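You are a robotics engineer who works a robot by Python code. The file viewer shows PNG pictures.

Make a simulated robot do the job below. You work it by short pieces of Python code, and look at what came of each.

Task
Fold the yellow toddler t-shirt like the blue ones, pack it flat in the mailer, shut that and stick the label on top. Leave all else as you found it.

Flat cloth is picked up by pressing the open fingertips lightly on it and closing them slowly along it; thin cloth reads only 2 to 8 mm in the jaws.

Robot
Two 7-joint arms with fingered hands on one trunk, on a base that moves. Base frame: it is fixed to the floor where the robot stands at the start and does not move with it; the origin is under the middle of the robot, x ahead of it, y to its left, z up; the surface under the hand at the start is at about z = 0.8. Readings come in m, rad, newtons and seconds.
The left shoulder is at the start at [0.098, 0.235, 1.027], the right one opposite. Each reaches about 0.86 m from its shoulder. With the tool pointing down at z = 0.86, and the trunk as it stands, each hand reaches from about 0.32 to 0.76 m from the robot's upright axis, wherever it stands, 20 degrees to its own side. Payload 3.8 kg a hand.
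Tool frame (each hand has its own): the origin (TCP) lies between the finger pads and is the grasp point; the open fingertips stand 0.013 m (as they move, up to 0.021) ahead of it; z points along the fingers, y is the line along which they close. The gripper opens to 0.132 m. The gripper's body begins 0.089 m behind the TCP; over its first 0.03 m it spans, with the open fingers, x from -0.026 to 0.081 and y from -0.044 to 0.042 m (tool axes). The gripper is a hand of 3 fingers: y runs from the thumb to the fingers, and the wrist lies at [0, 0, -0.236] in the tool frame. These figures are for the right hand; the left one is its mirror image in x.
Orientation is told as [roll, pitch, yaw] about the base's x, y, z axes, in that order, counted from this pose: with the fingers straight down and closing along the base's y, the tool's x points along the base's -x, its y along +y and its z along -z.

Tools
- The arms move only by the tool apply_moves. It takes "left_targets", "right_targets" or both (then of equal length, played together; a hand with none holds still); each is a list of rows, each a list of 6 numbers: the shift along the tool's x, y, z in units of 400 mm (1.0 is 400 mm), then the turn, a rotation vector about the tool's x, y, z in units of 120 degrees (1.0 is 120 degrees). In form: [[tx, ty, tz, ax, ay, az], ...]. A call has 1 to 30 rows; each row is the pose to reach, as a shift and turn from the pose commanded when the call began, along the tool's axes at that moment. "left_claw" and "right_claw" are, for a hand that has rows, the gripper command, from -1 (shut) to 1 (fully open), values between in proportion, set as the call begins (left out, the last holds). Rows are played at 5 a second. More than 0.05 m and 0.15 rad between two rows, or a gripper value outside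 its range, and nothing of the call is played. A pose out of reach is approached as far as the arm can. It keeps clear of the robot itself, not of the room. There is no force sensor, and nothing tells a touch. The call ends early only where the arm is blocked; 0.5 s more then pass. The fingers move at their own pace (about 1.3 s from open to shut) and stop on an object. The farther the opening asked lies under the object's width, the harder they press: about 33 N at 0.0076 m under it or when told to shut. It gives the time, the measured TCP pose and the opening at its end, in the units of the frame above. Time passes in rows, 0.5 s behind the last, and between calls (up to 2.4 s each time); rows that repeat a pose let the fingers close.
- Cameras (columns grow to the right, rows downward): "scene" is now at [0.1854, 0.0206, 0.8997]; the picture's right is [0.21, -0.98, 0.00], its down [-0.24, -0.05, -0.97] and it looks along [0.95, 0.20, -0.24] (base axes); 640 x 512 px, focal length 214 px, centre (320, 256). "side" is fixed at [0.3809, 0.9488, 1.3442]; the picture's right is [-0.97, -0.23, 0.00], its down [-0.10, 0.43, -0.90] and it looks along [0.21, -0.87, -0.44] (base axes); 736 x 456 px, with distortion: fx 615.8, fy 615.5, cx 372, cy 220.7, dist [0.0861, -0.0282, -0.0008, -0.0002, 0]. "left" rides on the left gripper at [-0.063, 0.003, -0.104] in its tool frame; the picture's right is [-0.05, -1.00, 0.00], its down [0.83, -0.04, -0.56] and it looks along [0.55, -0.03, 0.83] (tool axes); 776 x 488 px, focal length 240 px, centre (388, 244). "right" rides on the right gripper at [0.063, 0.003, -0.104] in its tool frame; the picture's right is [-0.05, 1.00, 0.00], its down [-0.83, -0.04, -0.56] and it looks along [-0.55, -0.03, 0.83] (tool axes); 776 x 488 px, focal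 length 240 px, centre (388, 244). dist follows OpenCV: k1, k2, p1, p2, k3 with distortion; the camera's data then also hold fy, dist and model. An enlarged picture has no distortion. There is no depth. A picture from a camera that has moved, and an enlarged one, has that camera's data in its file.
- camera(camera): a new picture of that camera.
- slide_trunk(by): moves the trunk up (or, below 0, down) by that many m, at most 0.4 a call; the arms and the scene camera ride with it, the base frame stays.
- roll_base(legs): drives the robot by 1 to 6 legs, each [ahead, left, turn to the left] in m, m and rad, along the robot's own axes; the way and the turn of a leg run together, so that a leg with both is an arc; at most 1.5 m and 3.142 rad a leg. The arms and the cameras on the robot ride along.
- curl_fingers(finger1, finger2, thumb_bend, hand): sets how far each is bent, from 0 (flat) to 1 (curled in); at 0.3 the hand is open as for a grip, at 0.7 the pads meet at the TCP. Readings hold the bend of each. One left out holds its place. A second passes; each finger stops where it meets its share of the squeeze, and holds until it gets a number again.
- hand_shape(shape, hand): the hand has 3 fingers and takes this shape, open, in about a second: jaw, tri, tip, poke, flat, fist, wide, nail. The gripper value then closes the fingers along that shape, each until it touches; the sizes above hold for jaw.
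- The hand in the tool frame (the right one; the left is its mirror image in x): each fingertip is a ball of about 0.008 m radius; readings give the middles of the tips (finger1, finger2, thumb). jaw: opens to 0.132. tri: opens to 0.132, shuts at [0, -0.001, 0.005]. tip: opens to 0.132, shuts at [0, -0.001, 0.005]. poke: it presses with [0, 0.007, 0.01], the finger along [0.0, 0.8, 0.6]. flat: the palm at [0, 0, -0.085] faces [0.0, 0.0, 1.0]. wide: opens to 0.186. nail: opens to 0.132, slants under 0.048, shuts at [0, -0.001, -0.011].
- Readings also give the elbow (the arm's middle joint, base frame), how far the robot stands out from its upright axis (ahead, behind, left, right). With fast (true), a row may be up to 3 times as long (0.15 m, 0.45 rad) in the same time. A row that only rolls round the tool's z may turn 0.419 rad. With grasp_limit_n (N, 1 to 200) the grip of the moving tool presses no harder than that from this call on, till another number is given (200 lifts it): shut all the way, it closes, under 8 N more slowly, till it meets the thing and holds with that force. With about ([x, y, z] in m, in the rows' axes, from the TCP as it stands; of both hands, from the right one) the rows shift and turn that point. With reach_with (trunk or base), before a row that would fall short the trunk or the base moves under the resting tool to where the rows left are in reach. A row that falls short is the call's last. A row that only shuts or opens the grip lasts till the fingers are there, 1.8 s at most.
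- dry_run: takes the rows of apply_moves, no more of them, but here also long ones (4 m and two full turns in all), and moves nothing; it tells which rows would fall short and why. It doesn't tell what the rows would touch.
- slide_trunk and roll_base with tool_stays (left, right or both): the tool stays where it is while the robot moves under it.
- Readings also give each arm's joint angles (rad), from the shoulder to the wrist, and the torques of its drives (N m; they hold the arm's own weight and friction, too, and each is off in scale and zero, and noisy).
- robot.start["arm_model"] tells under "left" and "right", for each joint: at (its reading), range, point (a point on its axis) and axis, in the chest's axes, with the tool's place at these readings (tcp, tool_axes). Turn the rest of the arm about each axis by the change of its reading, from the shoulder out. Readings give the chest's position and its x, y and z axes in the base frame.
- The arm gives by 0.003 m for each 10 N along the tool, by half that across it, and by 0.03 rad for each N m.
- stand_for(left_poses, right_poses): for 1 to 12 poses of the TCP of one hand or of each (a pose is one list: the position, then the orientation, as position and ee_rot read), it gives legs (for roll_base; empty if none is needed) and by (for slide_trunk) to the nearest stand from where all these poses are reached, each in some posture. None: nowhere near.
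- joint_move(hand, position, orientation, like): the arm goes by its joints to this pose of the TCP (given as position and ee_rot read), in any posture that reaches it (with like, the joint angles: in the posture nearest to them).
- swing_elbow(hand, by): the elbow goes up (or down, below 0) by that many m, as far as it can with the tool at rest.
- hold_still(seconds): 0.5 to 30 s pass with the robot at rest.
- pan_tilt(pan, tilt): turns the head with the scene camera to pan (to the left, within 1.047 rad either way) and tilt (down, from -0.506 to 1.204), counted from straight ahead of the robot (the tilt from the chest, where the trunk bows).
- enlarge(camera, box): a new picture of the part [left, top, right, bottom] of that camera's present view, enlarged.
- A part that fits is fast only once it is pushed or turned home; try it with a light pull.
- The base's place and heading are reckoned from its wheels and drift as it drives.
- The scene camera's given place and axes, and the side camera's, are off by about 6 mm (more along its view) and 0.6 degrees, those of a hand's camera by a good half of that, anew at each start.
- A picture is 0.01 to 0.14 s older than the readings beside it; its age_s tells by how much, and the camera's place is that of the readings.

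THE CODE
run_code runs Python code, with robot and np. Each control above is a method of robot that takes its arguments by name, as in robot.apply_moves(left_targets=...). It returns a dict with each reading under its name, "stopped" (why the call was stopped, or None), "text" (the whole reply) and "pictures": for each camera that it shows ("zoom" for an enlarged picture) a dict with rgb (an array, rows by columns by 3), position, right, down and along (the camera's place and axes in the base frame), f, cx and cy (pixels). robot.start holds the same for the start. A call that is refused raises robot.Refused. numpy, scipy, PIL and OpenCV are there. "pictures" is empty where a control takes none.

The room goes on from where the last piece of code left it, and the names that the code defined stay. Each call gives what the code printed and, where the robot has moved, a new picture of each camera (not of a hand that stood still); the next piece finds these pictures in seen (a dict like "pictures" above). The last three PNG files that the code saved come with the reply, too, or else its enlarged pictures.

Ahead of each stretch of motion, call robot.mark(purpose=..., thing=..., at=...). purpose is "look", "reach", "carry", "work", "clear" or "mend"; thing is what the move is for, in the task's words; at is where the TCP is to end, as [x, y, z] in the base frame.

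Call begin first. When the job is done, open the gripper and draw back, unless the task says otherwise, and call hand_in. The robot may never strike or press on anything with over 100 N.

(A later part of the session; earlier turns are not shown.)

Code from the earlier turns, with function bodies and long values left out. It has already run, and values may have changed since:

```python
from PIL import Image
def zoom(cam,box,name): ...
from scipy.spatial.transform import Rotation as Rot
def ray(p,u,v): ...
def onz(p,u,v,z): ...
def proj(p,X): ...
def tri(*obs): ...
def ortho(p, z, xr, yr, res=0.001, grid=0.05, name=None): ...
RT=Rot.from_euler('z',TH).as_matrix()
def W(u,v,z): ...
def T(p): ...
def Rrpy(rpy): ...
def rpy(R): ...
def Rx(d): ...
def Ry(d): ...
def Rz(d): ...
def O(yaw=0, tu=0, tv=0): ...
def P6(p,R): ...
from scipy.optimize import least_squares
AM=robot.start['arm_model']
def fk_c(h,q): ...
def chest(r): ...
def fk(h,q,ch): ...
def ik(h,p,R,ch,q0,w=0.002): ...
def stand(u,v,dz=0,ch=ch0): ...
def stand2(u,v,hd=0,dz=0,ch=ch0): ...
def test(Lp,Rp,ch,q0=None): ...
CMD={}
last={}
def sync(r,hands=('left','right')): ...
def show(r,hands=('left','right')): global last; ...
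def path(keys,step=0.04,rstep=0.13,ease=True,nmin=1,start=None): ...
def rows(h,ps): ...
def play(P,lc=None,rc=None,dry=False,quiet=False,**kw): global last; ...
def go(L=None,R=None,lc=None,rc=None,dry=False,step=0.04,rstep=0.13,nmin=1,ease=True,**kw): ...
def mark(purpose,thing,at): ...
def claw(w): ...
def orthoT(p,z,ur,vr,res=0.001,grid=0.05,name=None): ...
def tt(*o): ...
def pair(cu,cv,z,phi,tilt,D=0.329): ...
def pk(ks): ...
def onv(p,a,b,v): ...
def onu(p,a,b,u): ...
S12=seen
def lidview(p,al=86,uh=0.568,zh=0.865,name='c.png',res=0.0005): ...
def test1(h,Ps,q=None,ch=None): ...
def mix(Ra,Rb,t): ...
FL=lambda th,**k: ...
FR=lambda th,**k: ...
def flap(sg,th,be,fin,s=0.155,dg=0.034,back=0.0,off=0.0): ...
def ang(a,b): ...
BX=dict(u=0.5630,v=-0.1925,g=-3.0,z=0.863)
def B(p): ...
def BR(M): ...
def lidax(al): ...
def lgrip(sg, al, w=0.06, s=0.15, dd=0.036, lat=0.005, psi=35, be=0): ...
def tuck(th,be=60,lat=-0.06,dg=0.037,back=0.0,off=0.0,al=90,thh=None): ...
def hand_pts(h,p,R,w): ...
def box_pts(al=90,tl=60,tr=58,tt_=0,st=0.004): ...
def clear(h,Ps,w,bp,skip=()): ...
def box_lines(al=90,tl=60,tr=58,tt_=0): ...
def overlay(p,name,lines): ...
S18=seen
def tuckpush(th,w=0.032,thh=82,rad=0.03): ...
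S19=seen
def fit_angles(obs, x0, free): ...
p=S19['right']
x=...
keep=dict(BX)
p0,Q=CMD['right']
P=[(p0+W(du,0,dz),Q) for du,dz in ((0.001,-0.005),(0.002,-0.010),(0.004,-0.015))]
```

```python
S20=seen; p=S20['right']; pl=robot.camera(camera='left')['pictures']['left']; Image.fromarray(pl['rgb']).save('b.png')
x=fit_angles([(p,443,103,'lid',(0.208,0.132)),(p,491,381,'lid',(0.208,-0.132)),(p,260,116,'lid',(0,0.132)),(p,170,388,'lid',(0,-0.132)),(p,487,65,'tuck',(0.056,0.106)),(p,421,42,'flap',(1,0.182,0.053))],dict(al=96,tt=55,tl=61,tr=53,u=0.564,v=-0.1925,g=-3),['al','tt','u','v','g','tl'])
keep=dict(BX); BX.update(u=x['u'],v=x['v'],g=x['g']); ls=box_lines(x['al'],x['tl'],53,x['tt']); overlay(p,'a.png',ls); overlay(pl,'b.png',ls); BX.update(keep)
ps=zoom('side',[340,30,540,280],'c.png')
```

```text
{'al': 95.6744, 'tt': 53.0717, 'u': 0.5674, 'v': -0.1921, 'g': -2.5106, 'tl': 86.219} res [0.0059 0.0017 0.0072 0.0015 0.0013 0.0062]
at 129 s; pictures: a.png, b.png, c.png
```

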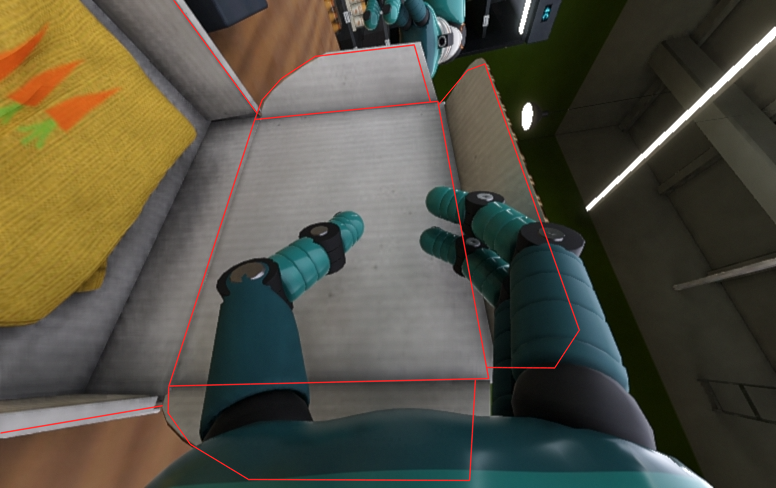

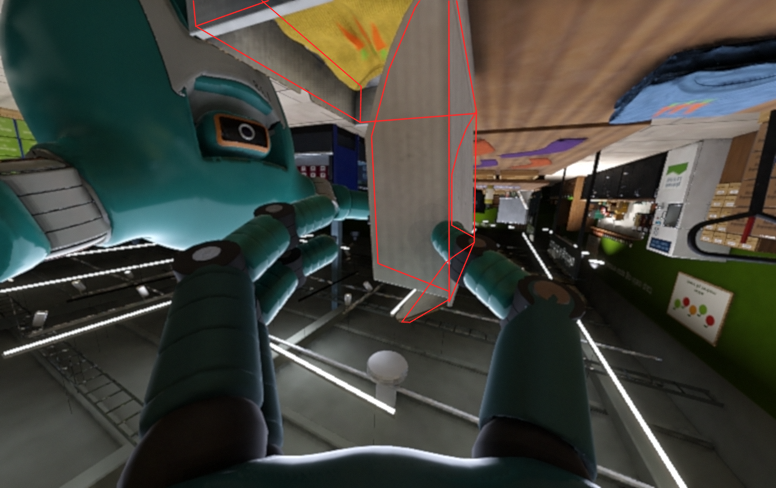

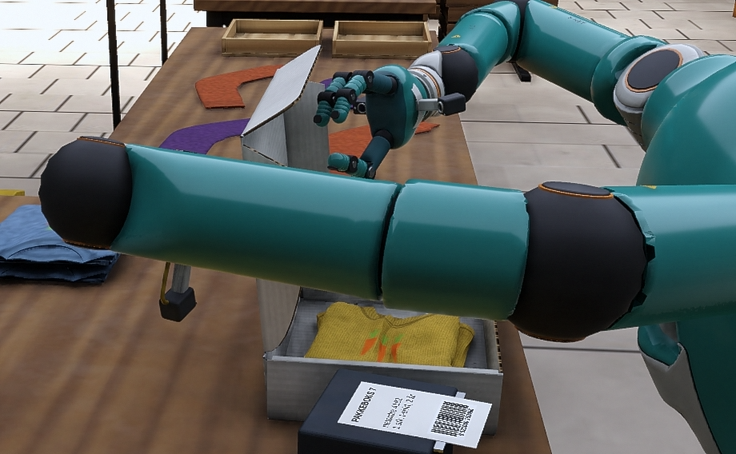

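```python
BX.update(u=0.5655,v=-0.1925,g=-2.6)
AL=96
L4=lgrip(1,AL,w=0.05,lat=0.052,psi=24,be=22,s=0.152); R4=lgrip(-1,AL,w=0.05,lat=0.056,psi=24,be=22,s=0.152)
p0,Q=CMD['right']
Rk=[(p0-0.07*Q[:,2],Q),(W(0.455,-0.385,1.02),mix(Q,R4[1],0.3)),(W(0.49,-0.425,1.018),mix(Q,R4[1],0.75)),(R4[0]+W(-0.025,-0.025,0.002),R4[1]),R4]
P=path({'right':Rk})
n=len(P['right']); P['left']=path({'left':[L4]},nmin=n)['left']
bp=box_pts(AL,61,53,55)
clear('right',P['right'],0.05,bp); clear('left',P['left'][-1:],0.05,bp)
d=play(P,dry=True)
test1('right',Rk)
```

```text
right 0.032 f21-tuck | 0.046 f21-tuck | 0.040 f2tip-flap-1 | 0.041 f2tip-flap-1 | 0.046 f2tip-flap-1 | 0.050 f2tip-flap-1 | 0.052 f2tip-flap-1 | 0.053 f2tip-flap-1 | 0.054 f2tip-flap-1 | 0.054 f1tip-flap-1 | 0.050 f1tip-flap-1 | 0.044 f1tip-flap-1 | 0.035 f1tip-flap-1 | 0.031 f1tip-flap-1 | 0.028 f1tip-flap-1 | 0.016 thtip-flap-1
left 0.015 f2tip-flap1
16 rows: right hand would fall short: row 2 (row 2: joint 4 at its end (1 is at the shoulder); short by 0.01 m and 0.0 rad; another posture of the arm reaches the last pose; with reach_with the robot looks for a place from which the rows are in reach)
left fingertips at the last pose, as now bent (base frame): [[0.551, 0.072, 1.008], [0.55, 0.063, 1.03], [0.614, 0.047, 1.013]]
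right fingertips at the last pose, as now bent (base frame): [[0.631, -0.27, 1.023], [0.632, -0.28, 1.001], [0.591, -0.3, 1.018]]
right [ 0.48 -0.31  1.03] [ 0.29  1.78  0.33  2.49 -0.27 -0.05  2.12] 0.003 0.009 elb [ 0.18 -0.76  1.07] wr [ 0.36 -0.51  1.04]
right [ 0.46 -0.38  1.02] [-0.08  1.62  0.86  2.26 -0.54  0.67  2.8 ] 0.0 0.0 elb [ 0.14 -0.77  1.04] wr [ 0.38 -0.6   1.09]
right [ 0.49 -0.42  1.02] [-0.32  2.1   0.83  1.62 -0.01  1.32  2.81] 0.0 0.0 elb [ 0.23 -0.72  1.14] wr [ 0.52 -0.64  1.12]
right [ 0.54 -0.4   1.02] [-0.64  2.54  0.9   1.09  0.26  1.72  2.95] 0.0 0.0 elb [ 0.34 -0.63  1.14] wr [ 0.63 -0.6   1.1 ]
right [ 0.57 -0.37  1.02] [-0.72  2.55  1.05  1.08  0.2   1.64  2.98] 0.011 0.045 elb [ 0.35 -0.62  1.13] wr [ 0.64 -0.58  1.09]
at 129 s; pictures: scene, side
```

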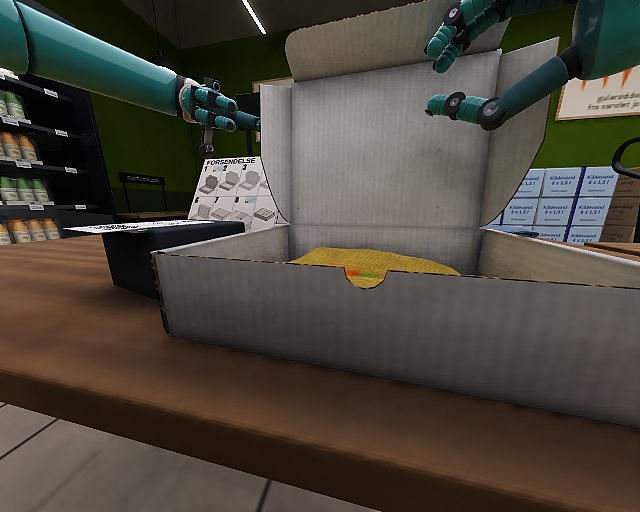

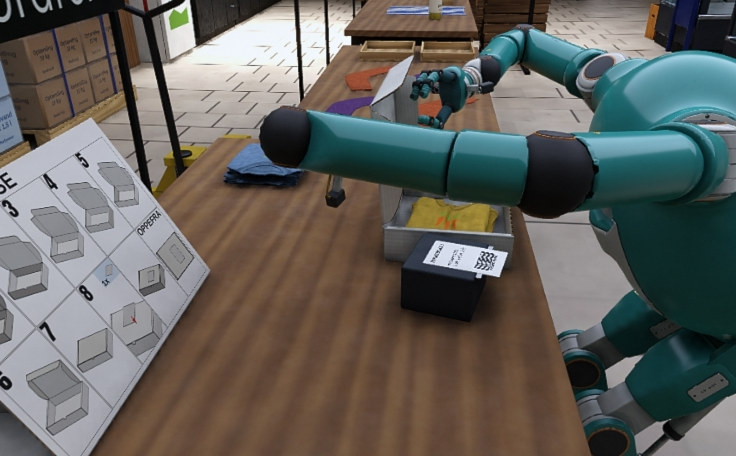

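```python
Rk=[(W(0.503,-0.285,1.022),tuck(0,thh=68)[1]),(W(0.485,-0.345,1.02),tuck(0,thh=45)[1]),(W(0.485,-0.41,1.02),tuck(0,thh=20)[1]),(W(0.52,-0.425,1.02),mix(tuck(0,thh=5)[1],R4[1],0.5)),(R4[0]+W(-0.012,-0.018,0.001),R4[1]),R4]
P=path({'right':Rk})
n=len(P['right']); P['left']=path({'left':[L4]},nmin=n)['left']
clear('right',P['right'],0.05,bp)
test1('right',Rk)
d=play(P,dry=True)
```

```text
right 0.025 f22-tuck | 0.026 f21-tuck | 0.026 f21-flap-1 | 0.015 f21-flap-1 | 0.006 f20-flap-1 | 0.009 f2tip-flap-1 | 0.024 f1tip-flap-1 | 0.036 f1tip-flap-1 | 0.043 f1tip-flap-1 | 0.045 f1tip-flap-1 | 0.047 f1tip-flap-1 | 0.049 f1tip-flap-1 | 0.043 f1tip-flap-1 | 0.031 f1tip-flap-1 | 0.016 thtip-flap-1
right [ 0.5  -0.28  1.02] [ 1.76  1.81 -1.11  2.49  0.7  -0.1   1.43] 0.0 0.001 elb [ 0.23 -0.74  1.1 ] wr [ 0.38 -0.48  1.07]
right [ 0.48 -0.34  1.02] [ 0.83  2.28 -0.31  2.32  0.54  0.43  2.09] 0.0 0.0 elb [ 0.16 -0.7   1.21] wr [ 0.39 -0.55  1.1 ]
right [ 0.48 -0.41  1.02] [ 0.66  2.46 -0.35  2.04  0.47  0.94  2.49] 0.0 0.0 elb [ 0.16 -0.66  1.25] wr [ 0.44 -0.61  1.13]
right [ 0.52 -0.42  1.02] [-0.04  2.55  0.1   1.48  0.5   1.51  2.7 ] 0.0 0.0 elb [ 0.28 -0.63  1.23] wr [ 0.56 -0.64  1.12]
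right [ 0.56 -0.39  1.02] [-0.71  2.55  1.02  1.04  0.21  1.71  2.98] 0.003 0.014 elb [ 0.35 -0.62  1.13] wr [ 0.64 -0.6   1.1 ]
right [ 0.57 -0.37  1.02] [-0.72  2.55  1.05  1.08  0.2   1.64  2.98] 0.011 0.045 elb [ 0.35 -0.62  1.13] wr [ 0.64 -0.58  1.09]
15 rows: every row is in reach
left fingertips at the last pose, as now bent (base frame): [[0.551, 0.072, 1.008], [0.55, 0.063, 1.03], [0.614, 0.047, 1.013]]
right fingertips at the last pose, as now bent (base frame): [[0.631, -0.27, 1.023], [0.632, -0.28, 1.001], [0.591, -0.3, 1.018]]
at 129 s; pictures: scene, side
```

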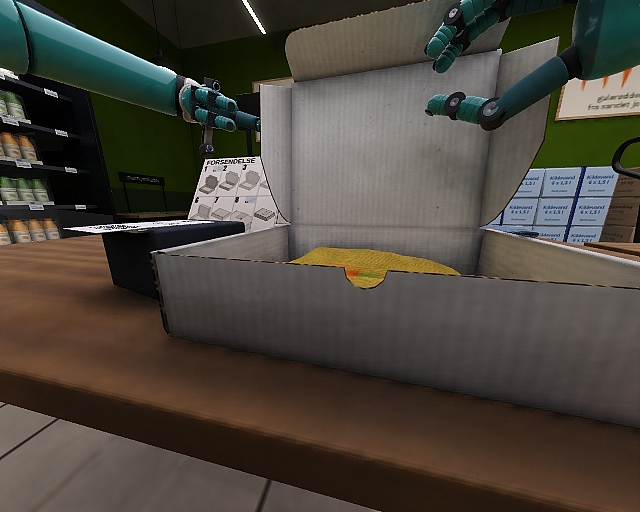

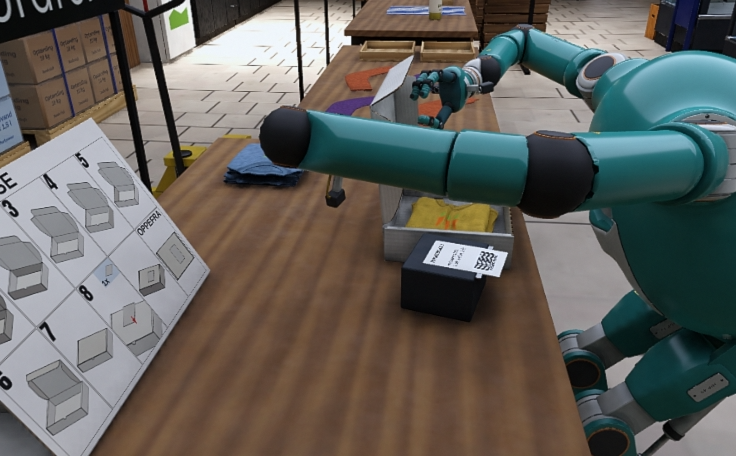

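```python
def ikw(h,p,R,ch,q0,wv):
    rg=np.array(AM[h]['range']); lo=rg[:,0]+0.01;hi=rg[:,1]-0.01; q0=np.clip(q0,lo+1e-3,hi-1e-3)
    def f(q):
        a,Bm,_=fk(h,q,ch); return np.r_[a-p,0.25*Rot.from_matrix(Bm@R.T).as_rotvec(),wv*(q-q0)]
    s=least_squares(f,q0,bounds=(lo,hi),max_nfev=60); return s.x,np.linalg.norm(f(s.x)[:6])
def trace(h,Ps,wv=np.array([4,4,4,1,1,1,1])*0.001):
    q=np.array(last[h+'_joint angles']); ch=chest(last)
    for p,R in Ps:
        q,e=ikw(h,p,R,ch,q,wv); print(T(p).round(2),q.round(2),round(e,3),T(fk(h,q,ch)[2][3]).round(2))
Rk=[(W(0.51,-0.262,1.02),tuck(0,thh=62,be=55)[1]),(W(0.49,-0.30,1.02),tuck(0,thh=40,be=48)[1]),(W(0.475,-0.37,1.02),tuck(0,thh=22,be=46)[1]),(W(0.495,-0.42,1.02),tuck(0,thh=5,be=52)[1]),(R4[0]+W(-0.018,-0.022,0.001),mix(tuck(0,thh=5,be=52)[1],R4[1],0.8)),R4]
P=path({'right':Rk})
n=len(P['right']); P['left']=path({'left':[L4]},nmin=n)['left']
clear('right',P['right'],0.05,bp)
trace('right',P['right'])
arcL=[lgrip(1,al,w=0.04,psi=24+6*(96-al)/76,be=22*(al-20)/76) for al in (96,80,65,50,35,20)]
arcR=[lgrip(-1,al,w=0.04,psi=24+6*(96-al)/76,be=22*(al-20)/76) for al in (96,80,65,50,35,20)]
d=play({'left':P['left']+arcL,'right':P['right']+arcR},dry=True)
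```

```text
right 0.023 f22-tuck | 0.022 f22-tuck | 0.021 f22-tuck | 0.021 f22-tuck | 0.023 f22-tuck | 0.020 f21-flap-1 | 0.007 f21-flap-1 | 0.010 f20-flap-1 | 0.022 f10-flap-1 | 0.036 f1tip-flap-1 | 0.047 f1tip-flap-1 | 0.042 f1tip-flap-1 | 0.037 f1tip-flap-1 | 0.036 f1tip-flap-1 | 0.029 thtip-flap-1 | 0.016 thtip-flap-1
[ 0.52 -0.25  1.02] [ 1.5   1.6  -0.81  2.49  0.42 -0.32  1.48] 0.0 [ 0.28 -0.73  1.05]
[ 0.51 -0.26  1.02] [ 1.54  1.62 -0.79  2.5   0.72 -0.37  1.36] 0.0 [ 0.28 -0.73  1.06]
[ 0.51 -0.26  1.02] [ 1.58  1.63 -0.77  2.49  0.98 -0.43  1.27] 0.0 [ 0.27 -0.73  1.07]
[ 0.51 -0.27  1.02] [ 1.62  1.65 -0.74  2.48  1.23 -0.51  1.19] 0.0 [ 0.27 -0.73  1.08]
[ 0.5  -0.28  1.02] [ 1.64  1.69 -0.71  2.46  1.47 -0.58  1.12] 0.0 [ 0.26 -0.73  1.09]
[ 0.49 -0.3   1.02] [ 1.66  1.73 -0.68  2.43  1.69 -0.65  1.05] 0.0 [ 0.25 -0.73  1.1 ]
[ 0.48 -0.32  1.02] [ 1.66  1.81 -0.67  2.38  1.96 -0.7   0.9 ] 0.0 [ 0.23 -0.74  1.11]
[ 0.48 -0.35  1.02] [ 1.65  1.9  -0.68  2.31  2.24 -0.78  0.71] 0.0 [ 0.2  -0.74  1.12]
[ 0.48 -0.38  1.02] [ 1.63  1.94 -0.7   2.21  2.43 -0.9   0.59] 0.0 [ 0.19 -0.74  1.12]
[ 0.48 -0.4   1.02] [ 1.59  1.94 -0.74  2.07  2.57 -1.02  0.47] 0.0 [ 0.19 -0.74  1.12]
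[ 0.49 -0.42  1.02] [ 1.58  1.88 -0.75  1.94  2.63 -1.14  0.47] 0.0 [ 0.21 -0.74  1.11]
[ 0.51 -0.42  1.02] [ 1.59  1.75 -0.76  1.8   2.66 -1.26  0.43] 0.0 [ 0.24 -0.74  1.09]
[ 0.52 -0.41  1.02] [ 1.62  1.61 -0.78  1.65  2.68 -1.39  0.39] 0.0 [ 0.28 -0.73  1.07]
[ 0.54 -0.4   1.02] [ 1.66  1.46 -0.8   1.48  2.69 -1.51  0.36] 0.0 [ 0.32 -0.7   1.05]
[ 0.56 -0.39  1.02] [ 1.71  1.3  -0.82  1.3   2.7  -1.64  0.34] 0.0 [ 0.36 -0.67  1.03]
[ 0.57 -0.37  1.02] [ 1.74  1.21 -0.83  1.21  2.7  -1.69  0.33] 0.0 [ 0.38 -0.65  1.02]
22 rows: every row is in reach
left fingertips at the last pose, as now bent (base frame): [[0.431, 0.012, 0.873], [0.409, 0.01, 0.882], [0.443, -0.02, 0.932]]
right fingertips at the last pose, as now bent (base frame): [[0.448, -0.237, 0.926], [0.47, -0.237, 0.917], [0.447, -0.263, 0.883]]
at 129 s; pictures: scene, side
```

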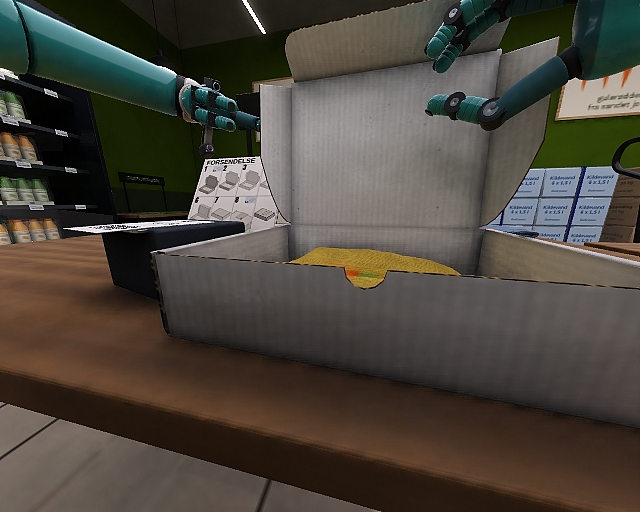

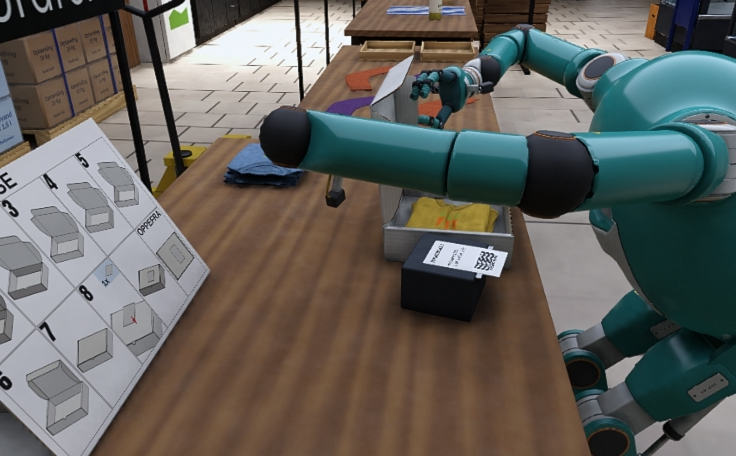

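```python
mark('reach','side flaps of the mailer',lgrip(-1,96)[0])
r=play(P)
S21=seen
```

```text
t 133.0 stopped None base [0.0665, -0.1916, 0.132] chest [0.1176, -0.1875, 1.0278]
right uvz [ 0.5679 -0.3698  1.0175] err [-0.0016  0.0024  0.0011] rerr [0.005 0.002 0.002] w 0.032 bend [0.6, 0.61, 0.6]
   tips tool [[0.011, 0.0243, 0.0058], [-0.0124, 0.0241, 0.0052], [0.0003, -0.0249, 0.0046]] 
   tips uvz [[0.5877, -0.3521, 1.0236], [0.5887, -0.3606, 1.0018], [0.5431, -0.3749, 1.0186]] 
   q [1.895, 1.285, -1.15, 1.215, 2.864, -1.639, 0.195] tau [13.0, 6.33, 5.76, 0.64, 0.69, 0.11, -0.15] elbow [ 0.37 -0.66  1.06]
left uvz [ 0.5872 -0.0176  1.0172] err [0.0017 0.0004 0.0008] rerr [-0.     0.004  0.001] w 0.0491 bend [0.55, 0.55, 0.55]
   tips tool [[-0.0122, 0.0329, 0.0048], [0.0114, 0.0319, 0.005], [-0.0006, -0.0337, 0.0042]] 
   tips uvz [[0.5566, -0.0027, 1.0074], [0.5559, -0.0113, 1.0294], [0.6153, -0.0359, 1.0119]] 
   q [2.072, 1.183, -1.449, 0.956, -0.161, 1.827, 0.04] tau [16.97, 2.74, 5.37, -0.68, 0.83, 0.06, 0.02] elbow [0.4  0.22 1.08]
at 133 s; pictures: scene, right, left, side
```

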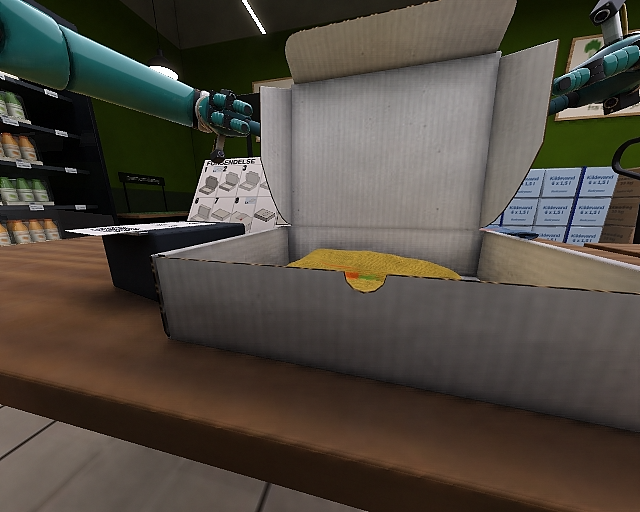

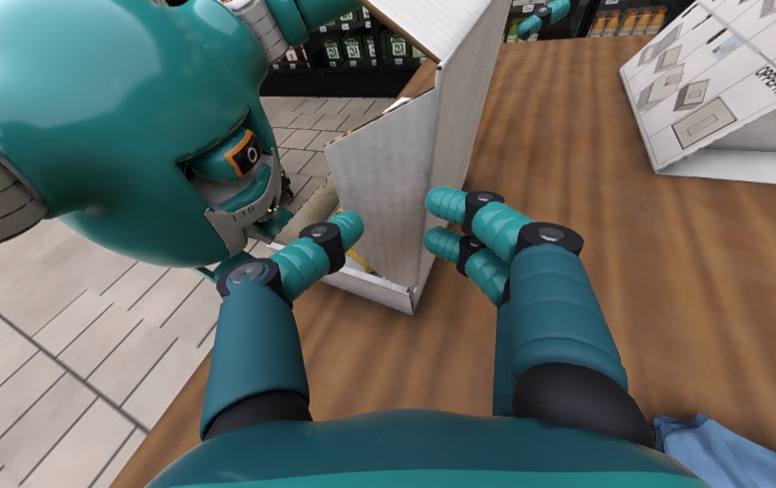

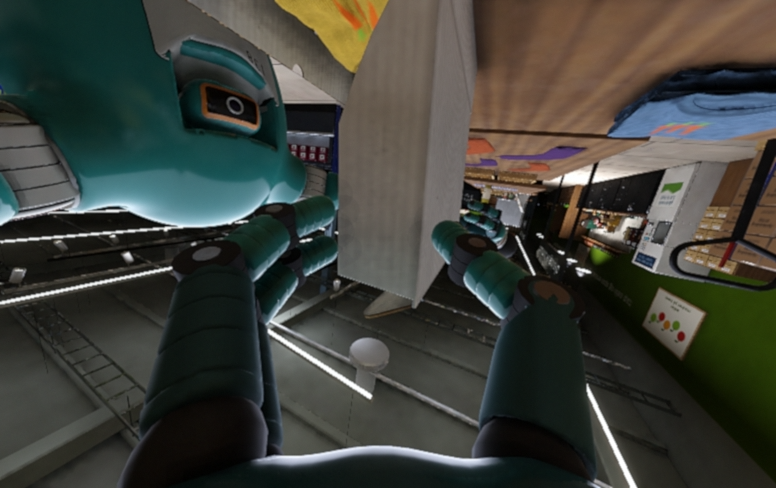

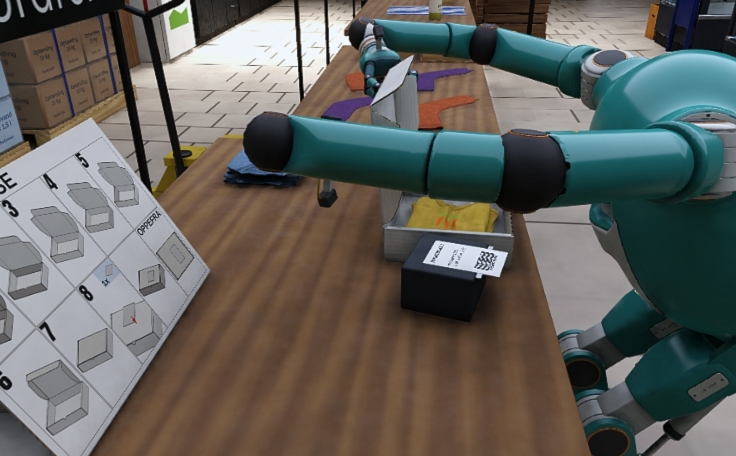

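```python
S21=seen; p=S21['right']; pl=S21['left']
x=fit_angles([(p,440,66,'lid',(0.211,-0.132)),(p,325,149,'flap',(-1,0.185,0.054)),(p,412,289,'box',(0,-0.143,0)),(p,413,315,'box',(0,-0.143,-0.063)),(pl,414,307,'lid',(0.211,0.132)),(pl,337,277,'flap',(1,0.185,0.054)),(pl,466,160,'lid',(0.06,-0.132))][:6],dict(al=96,tt=55,tl=61,tr=53,u=0.5655,v=-0.1925,g=-2.6),['al','u','v','g','tl','tr'])
keep=dict(BX); BX.update(u=x['u'],v=x['v'],g=x['g']); ls=box_lines(x['al'],x['tl'],x['tr'],55); overlay(p,'a.png',ls); overlay(pl,'b.png',ls); BX.update(keep)
```

```text
{'al': 96.6963, 'u': 0.5646, 'v': -0.1889, 'g': -3.2923, 'tl': 52.5068, 'tr': 48.8531} res [0.0011 0.0003 0.0041 0.0026 0.0015 0.0013]
at 133 s; pictures: a.png, b.png
```

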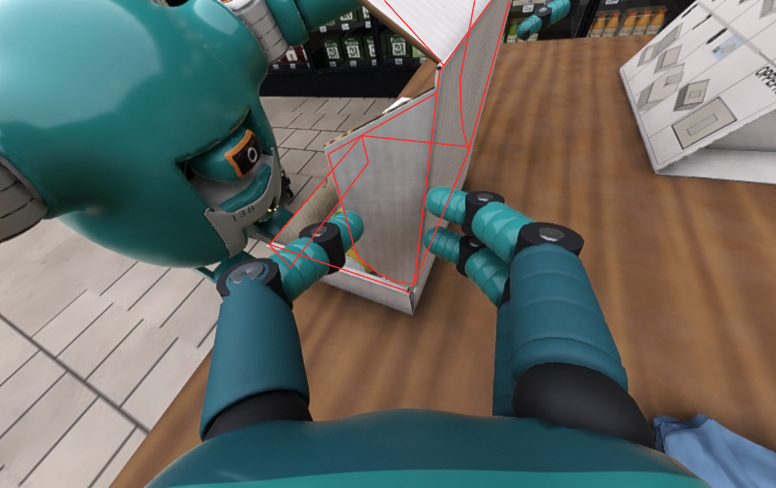

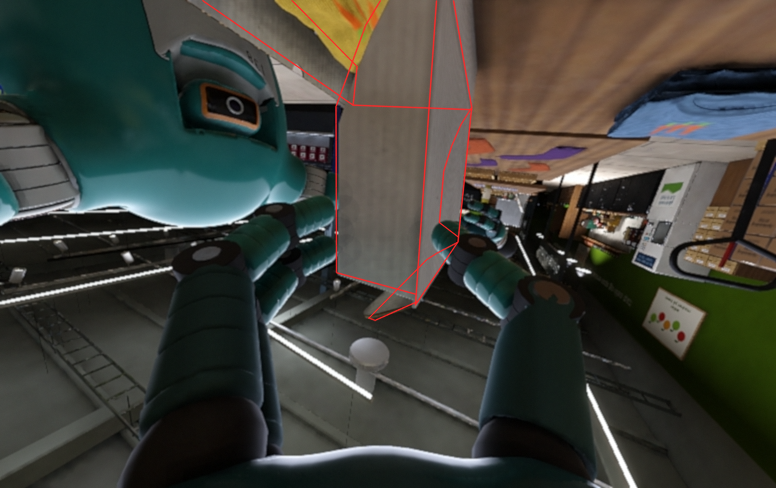

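```python
BX.update(u=0.5647,v=-0.190,g=-3.2)
def LG(sg,al,th,w=0.042,psi=24,be=22,s=0.163,d=0.043,dl=0.0):
    t=np.radians(th); off=0.0105
    n_=d*np.sin(t)-off*np.cos(t); lat=d*np.cos(t)+off*np.sin(t)+dl
    if sg==1: lat+=0.012*np.sin(np.radians(be))*np.cos(np.radians(psi))
    return lgrip(sg,al,w=w,s=s,dd=n_,lat=lat,psi=psi,be=be)
ths=[40,48,56,64,72,80,88,95,98]
P={'left':[LG(1,96.5,t) for t in ths],'right':[LG(-1,96.5,t) for t in ths]}
print([T(P[h][0][0]-CMD[h][0]).round(3) for h in P])
for t,i in ((52,0),(72,4),(98,8)):
    bp=box_pts(96.5,t,t,55); clear('left',[P['left'][i]],0.042,bp,skip=('f1tip','f2tip','f10','f20')); clear('right',[P['right'][i]],0.042,bp,skip=('thtip','th0'))
d=play(P,dry=True)
mark('work','side flaps of the mailer',P['left'][-1][0])
if 'every row is in reach' in d['text']: r=play(P,lc=claw(0.042),rc=claw(0.042))
```

```text
[array([ 0.016, -0.005,  0.009]), array([0.013, 0.016, 0.009])]
left 0.021 f21-flap1
right 0.021 th1-flap-1
left 0.006 thtip-flap1
right 0.004 f1tip-lid
left -0.000 thtip-lid
right -0.002 f1tip-lid
9 rows: every row is in reach
left fingertips at the last pose, as now bent (base frame): [[0.546, 0.032, 1.02], [0.545, 0.024, 1.043], [0.609, 0.006, 1.025]]
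right fingertips at the last pose, as now bent (base frame): [[0.616, -0.219, 1.035], [0.618, -0.228, 1.013], [0.575, -0.248, 1.03]]
t 135.1 stopped None base [0.0666, -0.1916, 0.132] chest [0.1167, -0.1875, 1.0259]
left uvz [ 0.5759 -0.0561  1.0295] err [0.0007 0.0008 0.0009] rerr [-0.005  0.004  0.001] w 0.0412 bend [0.57, 0.57, 0.58]
   tips tool [[-0.0119, 0.0288, 0.0052], [0.0119, 0.0301, 0.0056], [0.0005, -0.0297, 0.0035]] 
   tips uvz [[0.5488, -0.0433, 1.0197], [0.546, -0.051, 1.042], [0.6005, -0.0727, 1.0257]] 
   q [2.105, 1.183, -1.438, 1.075, -0.145, 1.726, 0.103] tau [17.13, 1.15, 5.84, -0.59, 1.17, -0.35, 0.12] elbow [0.4  0.22 1.09]
right uvz [ 0.5623 -0.3202  1.03  ] err [ 0.0018 -0.0009  0.0014] rerr [-0.001 -0.    -0.001] w 0.0426 bend [0.57, 0.58, 0.57]
   tips tool [[0.0126, 0.0288, 0.0066], [-0.0126, 0.028, 0.005], [-0.0002, -0.0308, 0.0048]] 
   tips uvz [[0.5864, -0.2999, 1.0367], [0.5869, -0.3103, 1.0136], [0.532, -0.327, 1.0314]] 
   q [1.745, 1.164, -0.784, 1.318, 2.655, -1.564, 0.44] tau [14.41, 5.97, 5.76, 2.49, 0.76, 0.92, -0.03] elbow [ 0.39 -0.64  1.02]
at 135 s; pictures: scene, right, left, side
```

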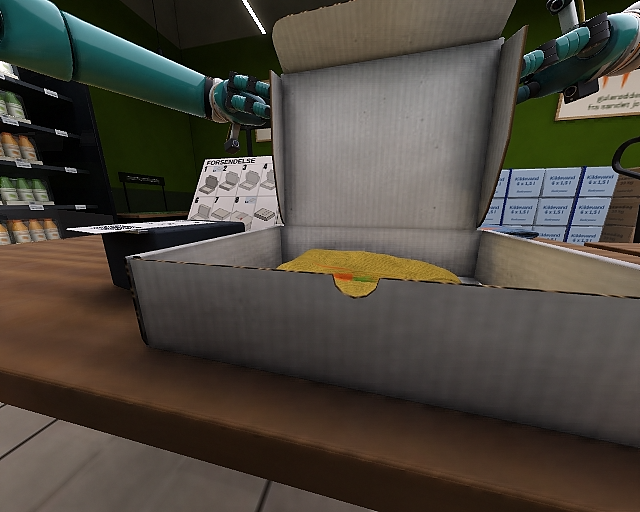

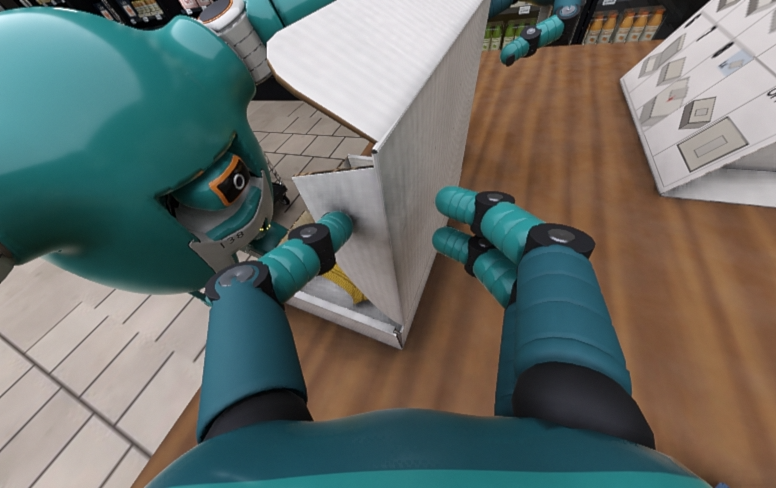

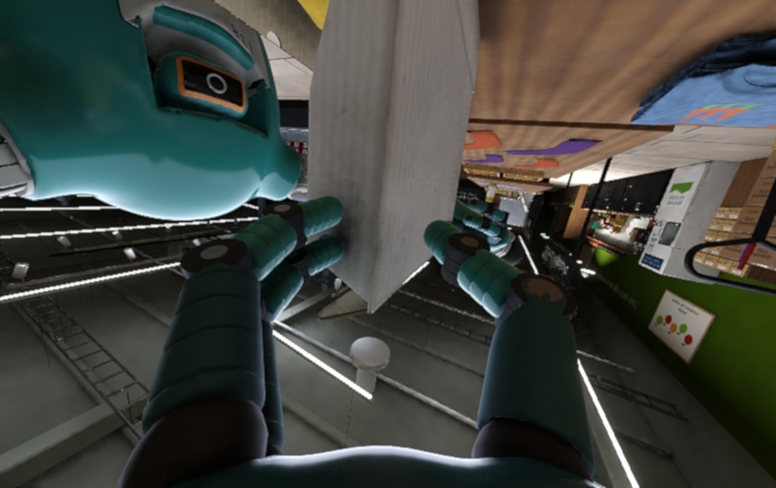

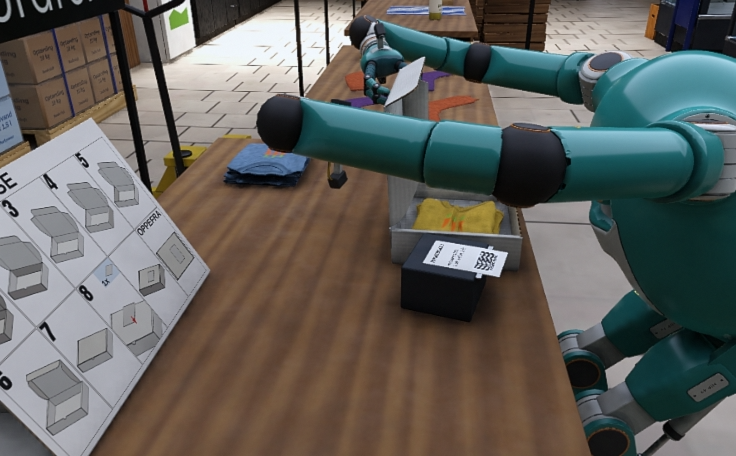

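```python
S22=seen; p=S22['right']; pl=S22['left']
x=fit_angles([(p,377,151,'lid',(0.211,-0.132)),(p,293,177,'flap',(-1,0.185,0.054)),(p,401,327,'box',(0,-0.143,0)),(p,402,349,'box',(0,-0.143,-0.063)),(pl,370,313,'lid',(0.211,0.132))],dict(al=92,tt=55,tl=90,tr=90,u=0.555,v=-0.19,g=-3),['al','u','v','g','tr'])
keep=dict(BX); BX.update(u=x['u'],v=x['v'],g=x['g']); ls=box_lines(x['al'],90,x['tr'],55); overlay(p,'a.png',ls); overlay(pl,'b.png',ls); BX.update(keep)
ps=zoom('side',[360,150,560,290],'c.png')
for S in (S21,S22): print([T(onz(S['side'],*uv,0.865)).round(4) for uv in ({id(S21):[(384,227),(513,235),(506,171)],id(S22):[(391,230),(521,237)]}[id(S)])])
```

```text
{'al': 94.2922, 'u': 0.5538, 'v': -0.1816, 'g': -2.8408, 'tr': 91.2191} res [0.0015 0.0011 0.0059 0.0037 0.0022]
[array([ 0.5808, -0.0538,  0.865 ]), array([ 0.3641, -0.046 ,  0.865 ]), array([ 0.3491, -0.337 ,  0.865 ])]
[array([ 0.568 , -0.0437,  0.865 ]), array([ 0.3517, -0.0401,  0.865 ])]
at 135 s; pictures: a.png, b.png, c.png
```

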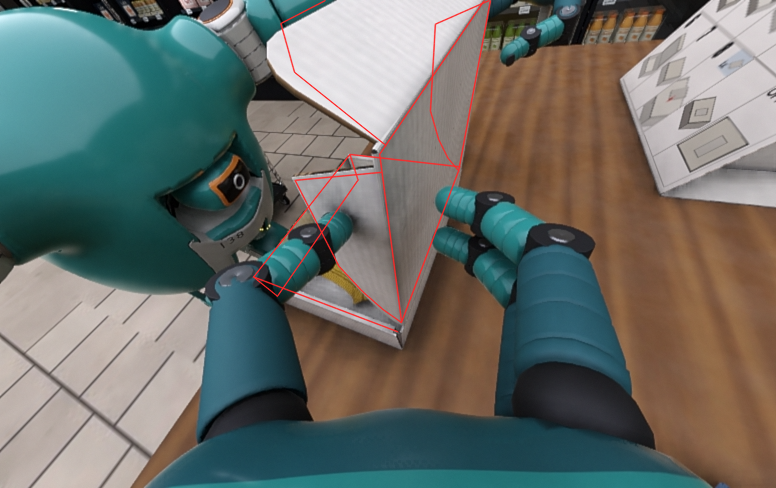

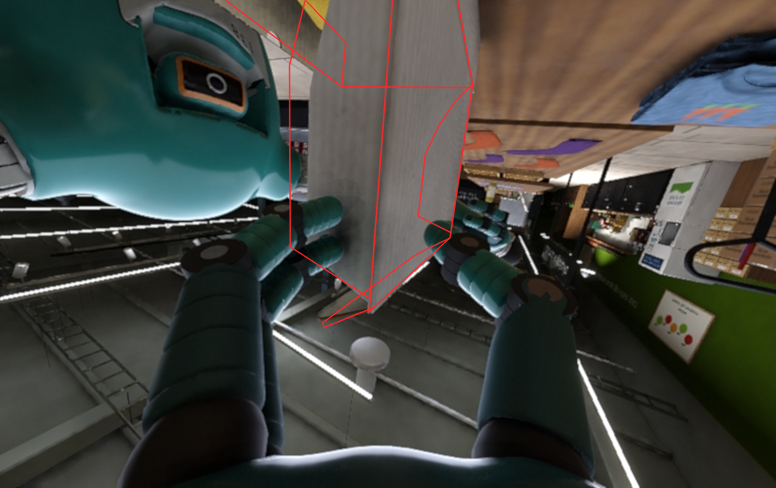

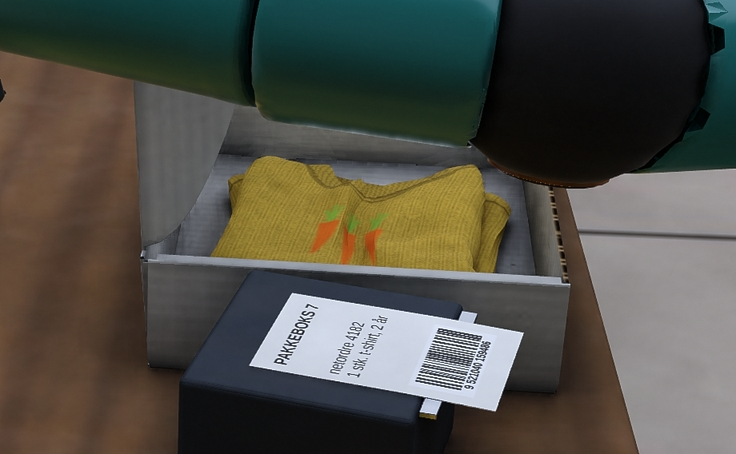

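```python
def mp(x,kind,a):
    es,n=lidax(x['al']); e=np.array([0,1.,0])
    if kind=='lid': q=a[0]*es+a[1]*e
    if kind=='tuck': t=np.radians(x['tt']); q=0.21*es+a[1]*e+a[0]*(np.cos(t)*es+np.sin(t)*n)
    if kind=='flap': t=np.radians(x['tl'] if a[0]>0 else x['tr']); q=a[1]*es+a[0]*0.1325*e+a[2]*(np.cos(t)*a[0]*e+np.sin(t)*n)
    if kind=='box': q=np.array(a,float)
    return RT@(np.array([x['u'],x['v'],0.863])+Rz(x['g'])@q)
def corr(p,c):
    M=np.stack([p['right'],p['down'],p['along']],1); q=dict(p); q['position']=np.array(p['position'])+M@c[:3]
    M2=M@Rot.from_rotvec(c[3:]).as_matrix(); q['right'],q['down'],q['along']=M2.T; return q
x18=dict(al=90,tt=0,tl=58,tr=53,u=0.564,v=-0.1925,g=-3.0); x12=dict(al=90,tt=0,tl=0,tr=0,u=0.5702,v=-0.2012,g=-0.8)
O_=[(S18['scene'],x18,[(285,72,'lid',(0.21,0.132)),(513,33,'lid',(0.21,-0.132)),(288,225,'lid',(0,0.134)),(482,229,'lid',(0,-0.134)),(149,253,'box',(-0.214,0.143,0)),(166,337,'box',(-0.214,0.143,-0.063))]),
    (S12['scene'],x12,[(291,71,'lid',(0.21,0.132)),(514,41,'lid',(0.21,-0.132)),(258,98,'flap',(1,0.184,0.054)),(567,61,'flap',(-1,0.184,0.054)),(180,251,'box',(-0.214,0.143,0))])]
def f(c): return np.concatenate([proj(corr(p,c),mp(x,k,a))[0][0]-[u,v] for p,x,L in O_ for u,v,k,a in L]+[c[3:]*100])
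s=least_squares(f,np.zeros(6)); CS=s.x; print(CS.round(4),f(CS).round(1))
ps=corr(zoom('scene',[110,0,560,360],'a.png'),CS); sc=corr(S22['scene'],CS)
zl=corr(zoom('scene',[225,40,325,140],'b.png'),CS); zr=corr(zoom('scene',[470,10,590,130],'c.png'),CS)
```

```text
[-0.0037  0.0036  0.0211  0.0209  0.0133  0.0055] [-0.   0.2 -1.   2.1  0.9  0.8  0.1  0.6  3.8 -0.8  2.   0.1  0.2 -0.2
  0.8 -0.9 -2.  -1.4  0.8 -0.4 -5.3  0.2  2.1  1.3  0.5]
at 135 s; pictures: a.png, b.png, c.png
```

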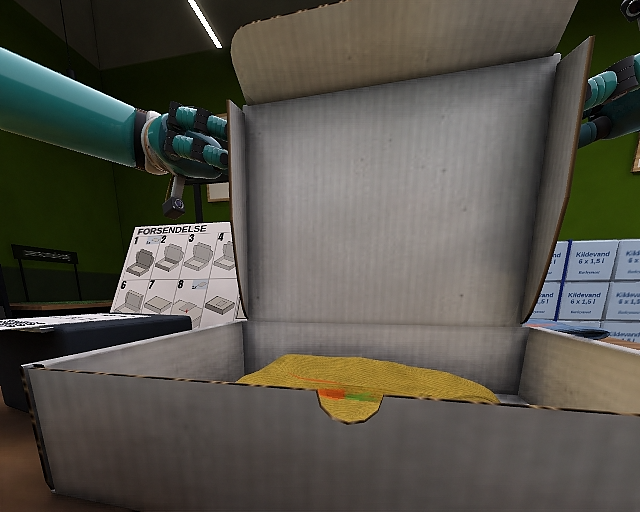

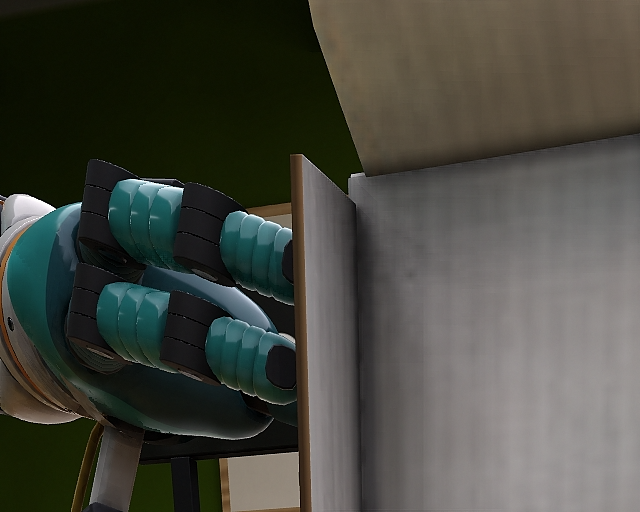

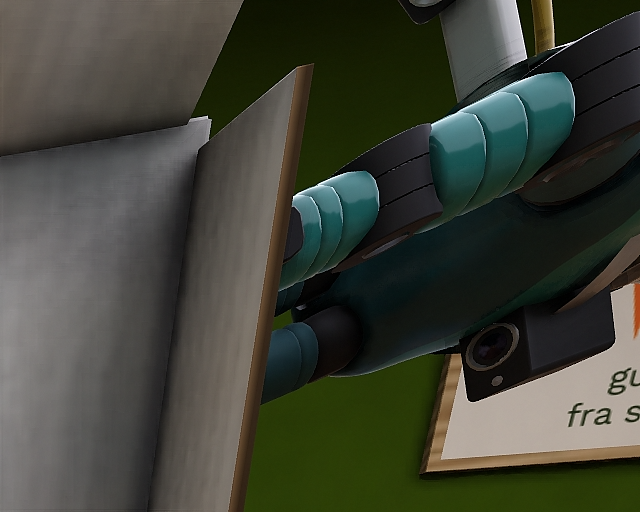

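```python
def fit(obs,x0,free):
    def f(y):
        x=dict(x0); x.update(zip(free,y)); r=[]
        for p,a,b,kind,ar in obs:
            o,d=ray(p,a,b); X=mp(x,kind,ar)-o; r+=list(X-d*(X@d))
        return np.array(r)
    s=least_squares(f,[x0[k] for k in free],x_scale=[0.01 if k in'uv' else 3 for k in free])
    print({k:round(float(v),4) for k,v in zip(free,s.x)},'res',np.linalg.norm(f(s.x).reshape(-1,3),axis=1).round(4))
    x=dict(x0); x.update(zip(free,s.x)); return x
x=fit([(p,377,151,'lid',(0.211,-0.132)),(p,293,177,'flap',(-1,0.185,0.054)),(p,401,327,'box',(0.002,-0.143,0)),(pl,370,313,'lid',(0.211,0.132)),
 (zl,352,176,'lid',(0.21,0.132)),(zl,296,155,'flap',(1,0.184,0.054)),(zr,208,118,'lid',(0.21,-0.132)),(zr,305,65,'flap',(-1,0.184,0.054)),(ps,243,320,'lid',(0,0.134)),(ps,525,327,'lid',(0,-0.134)),(ps,22,365,'box',(-0.214,0.143,0)),(ps,52,490,'box',(-0.214,0.143,-0.063)),(p,268,45,'tuck',(0.056,-0.115))],
 dict(al=92,tt=55,tl=90,tr=90,u=0.555,v=-0.19,g=-3),['al','u','v','g','tr','tl','tt'])
def inlid(x,P):
    q=Rz(x['g']).T@(T(P)-[x['u'],x['v'],0.863]); es,n=lidax(x['al']); return np.array([q@es,q@n,abs(q[1])-0.1325]).round(4)
def tipsl(x,r=None):
    r=r or last
    for h in('left','right'): print(h,[inlid(x,np.array(r[h+'_position'])+Rrpy(r[h+'_ee_rot'])@np.array(t)).tolist() for t in r[h+'_fingertips']])
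tipsl(x)
```

```text
{'al': 93.9855, 'u': 0.5544, 'v': -0.183, 'g': -3.014, 'tr': 92.9838, 'tl': 102.0881, 'tt': 62.5732} res [0.001  0.0013 0.007  0.0016 0.0019 0.001  0.0032 0.0005 0.0019 0.0014
 0.0012 0.0016 0.0006]
left [[0.1554, 0.0238, 0.0068], [0.1775, 0.0277, -0.001], [0.1651, -0.0288, -0.0199]]
right [[0.1759, -0.0259, -0.0175], [0.153, -0.0286, -0.0071], [0.167, 0.0265, 0.0124]]
at 135 s; pictures: none, as the robot has not moved
```

```python
BX.update(u=0.5544,v=-0.187,g=-3.0)
def LG2(sg,al,s,psi,be,w=0.027,n_=0.027,lat=None):
    lat=({1:0.004,-1:0.0065}[sg] if lat is None else lat)
    if sg==1: lat+=0.012*np.sin(np.radians(be))*np.cos(np.radians(psi)); n_=n_-0.012*np.sin(np.radians(be))*np.sin(np.radians(psi))
    return lgrip(sg,al,w=w,s=s,dd=n_,lat=lat,psi=psi,be=be)
als=[94,93,90,86,81,76,71,66,61,57,55]
def prm(al): 
    t=(94-al)/39; return dict(s=0.1655-0.002*min(1,(94-al)/2)-0.006*t,psi=min(32,26+0.6*(94-al)),be=22-11*t)
P={'left':[LG2(1,a,**prm(a)) for a in als],'right':[LG2(-1,a,**prm(a)) for a in als]}
print([T(P[h][0][0]-CMD[h][0]).round(4) for h in P])
d=play(P,dry=True)
mark('work','lid of the mailer',LG2(1,24,0.15,36,0)[0])
if 'every row is in reach' in d['text']: r=play(P,lc=claw(0.027),rc=claw(0.027))
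ps=corr(zoom('scene',[90,0,640,440],'a.png'),CS)
```

```text
[array([-0.0058,  0.0046,  0.0016]), array([-0.0071, -0.0016,  0.0018])]
11 rows: every row is in reach
left fingertips at the last pose, as now bent (base frame): [[0.455, 0.024, 0.966], [0.439, 0.019, 0.983], [0.491, -0.005, 1.004]]
right fingertips at the last pose, as now bent (base frame): [[0.499, -0.226, 1.01], [0.514, -0.23, 0.992], [0.468, -0.264, 0.972]]
t 137.8 stopped None base [0.0666, -0.1916, 0.132] chest [0.1157, -0.1872, 1.0253]
left uvz [ 0.4673 -0.0518  0.9901] err [ 0.0008 -0.0008  0.0001] rerr [-0.001 -0.005  0.002] w 0.0309 bend [0.62, 0.59, 0.62]
   tips tool [[-0.0128, 0.0222, 0.0051], [0.0123, 0.0257, 0.005], [-0.0002, -0.0207, 0.0034]] 
   tips uvz [[0.4591, -0.0418, 0.9674], [0.4404, -0.043, 0.9843], [0.48, -0.0662, 0.9986]] 
   q [1.976, 1.587, -1.312, 1.798, -0.279, 1.332, -0.468] tau [9.85, 1.43, 5.43, 0.0, 0.5, -0.14, 0.02] elbow [0.3 0.3 1.1]
right uvz [ 0.4527 -0.313   0.9912] err [0.001  0.0005 0.0019] rerr [ 0.001 -0.001  0.   ] w 0.0255 bend [0.63, 0.62, 0.62]
   tips tool [[0.0122, 0.0199, 0.0055], [-0.0121, 0.0202, 0.0047], [0.0001, -0.0212, 0.0042]] 
   tips uvz [[0.4578, -0.2962, 1.0075], [0.4737, -0.3015, 0.9899], [0.4362, -0.3199, 0.979]] 
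   q [1.363, 1.377, -0.443, 1.943, 2.513, -1.276, 0.002] tau [8.8, 8.75, 5.56, 1.45, 0.31, 0.96, -0.13] elbow [ 0.31 -0.71  1.  ]
at 138 s; pictures: scene, right, left, side, a.png
```

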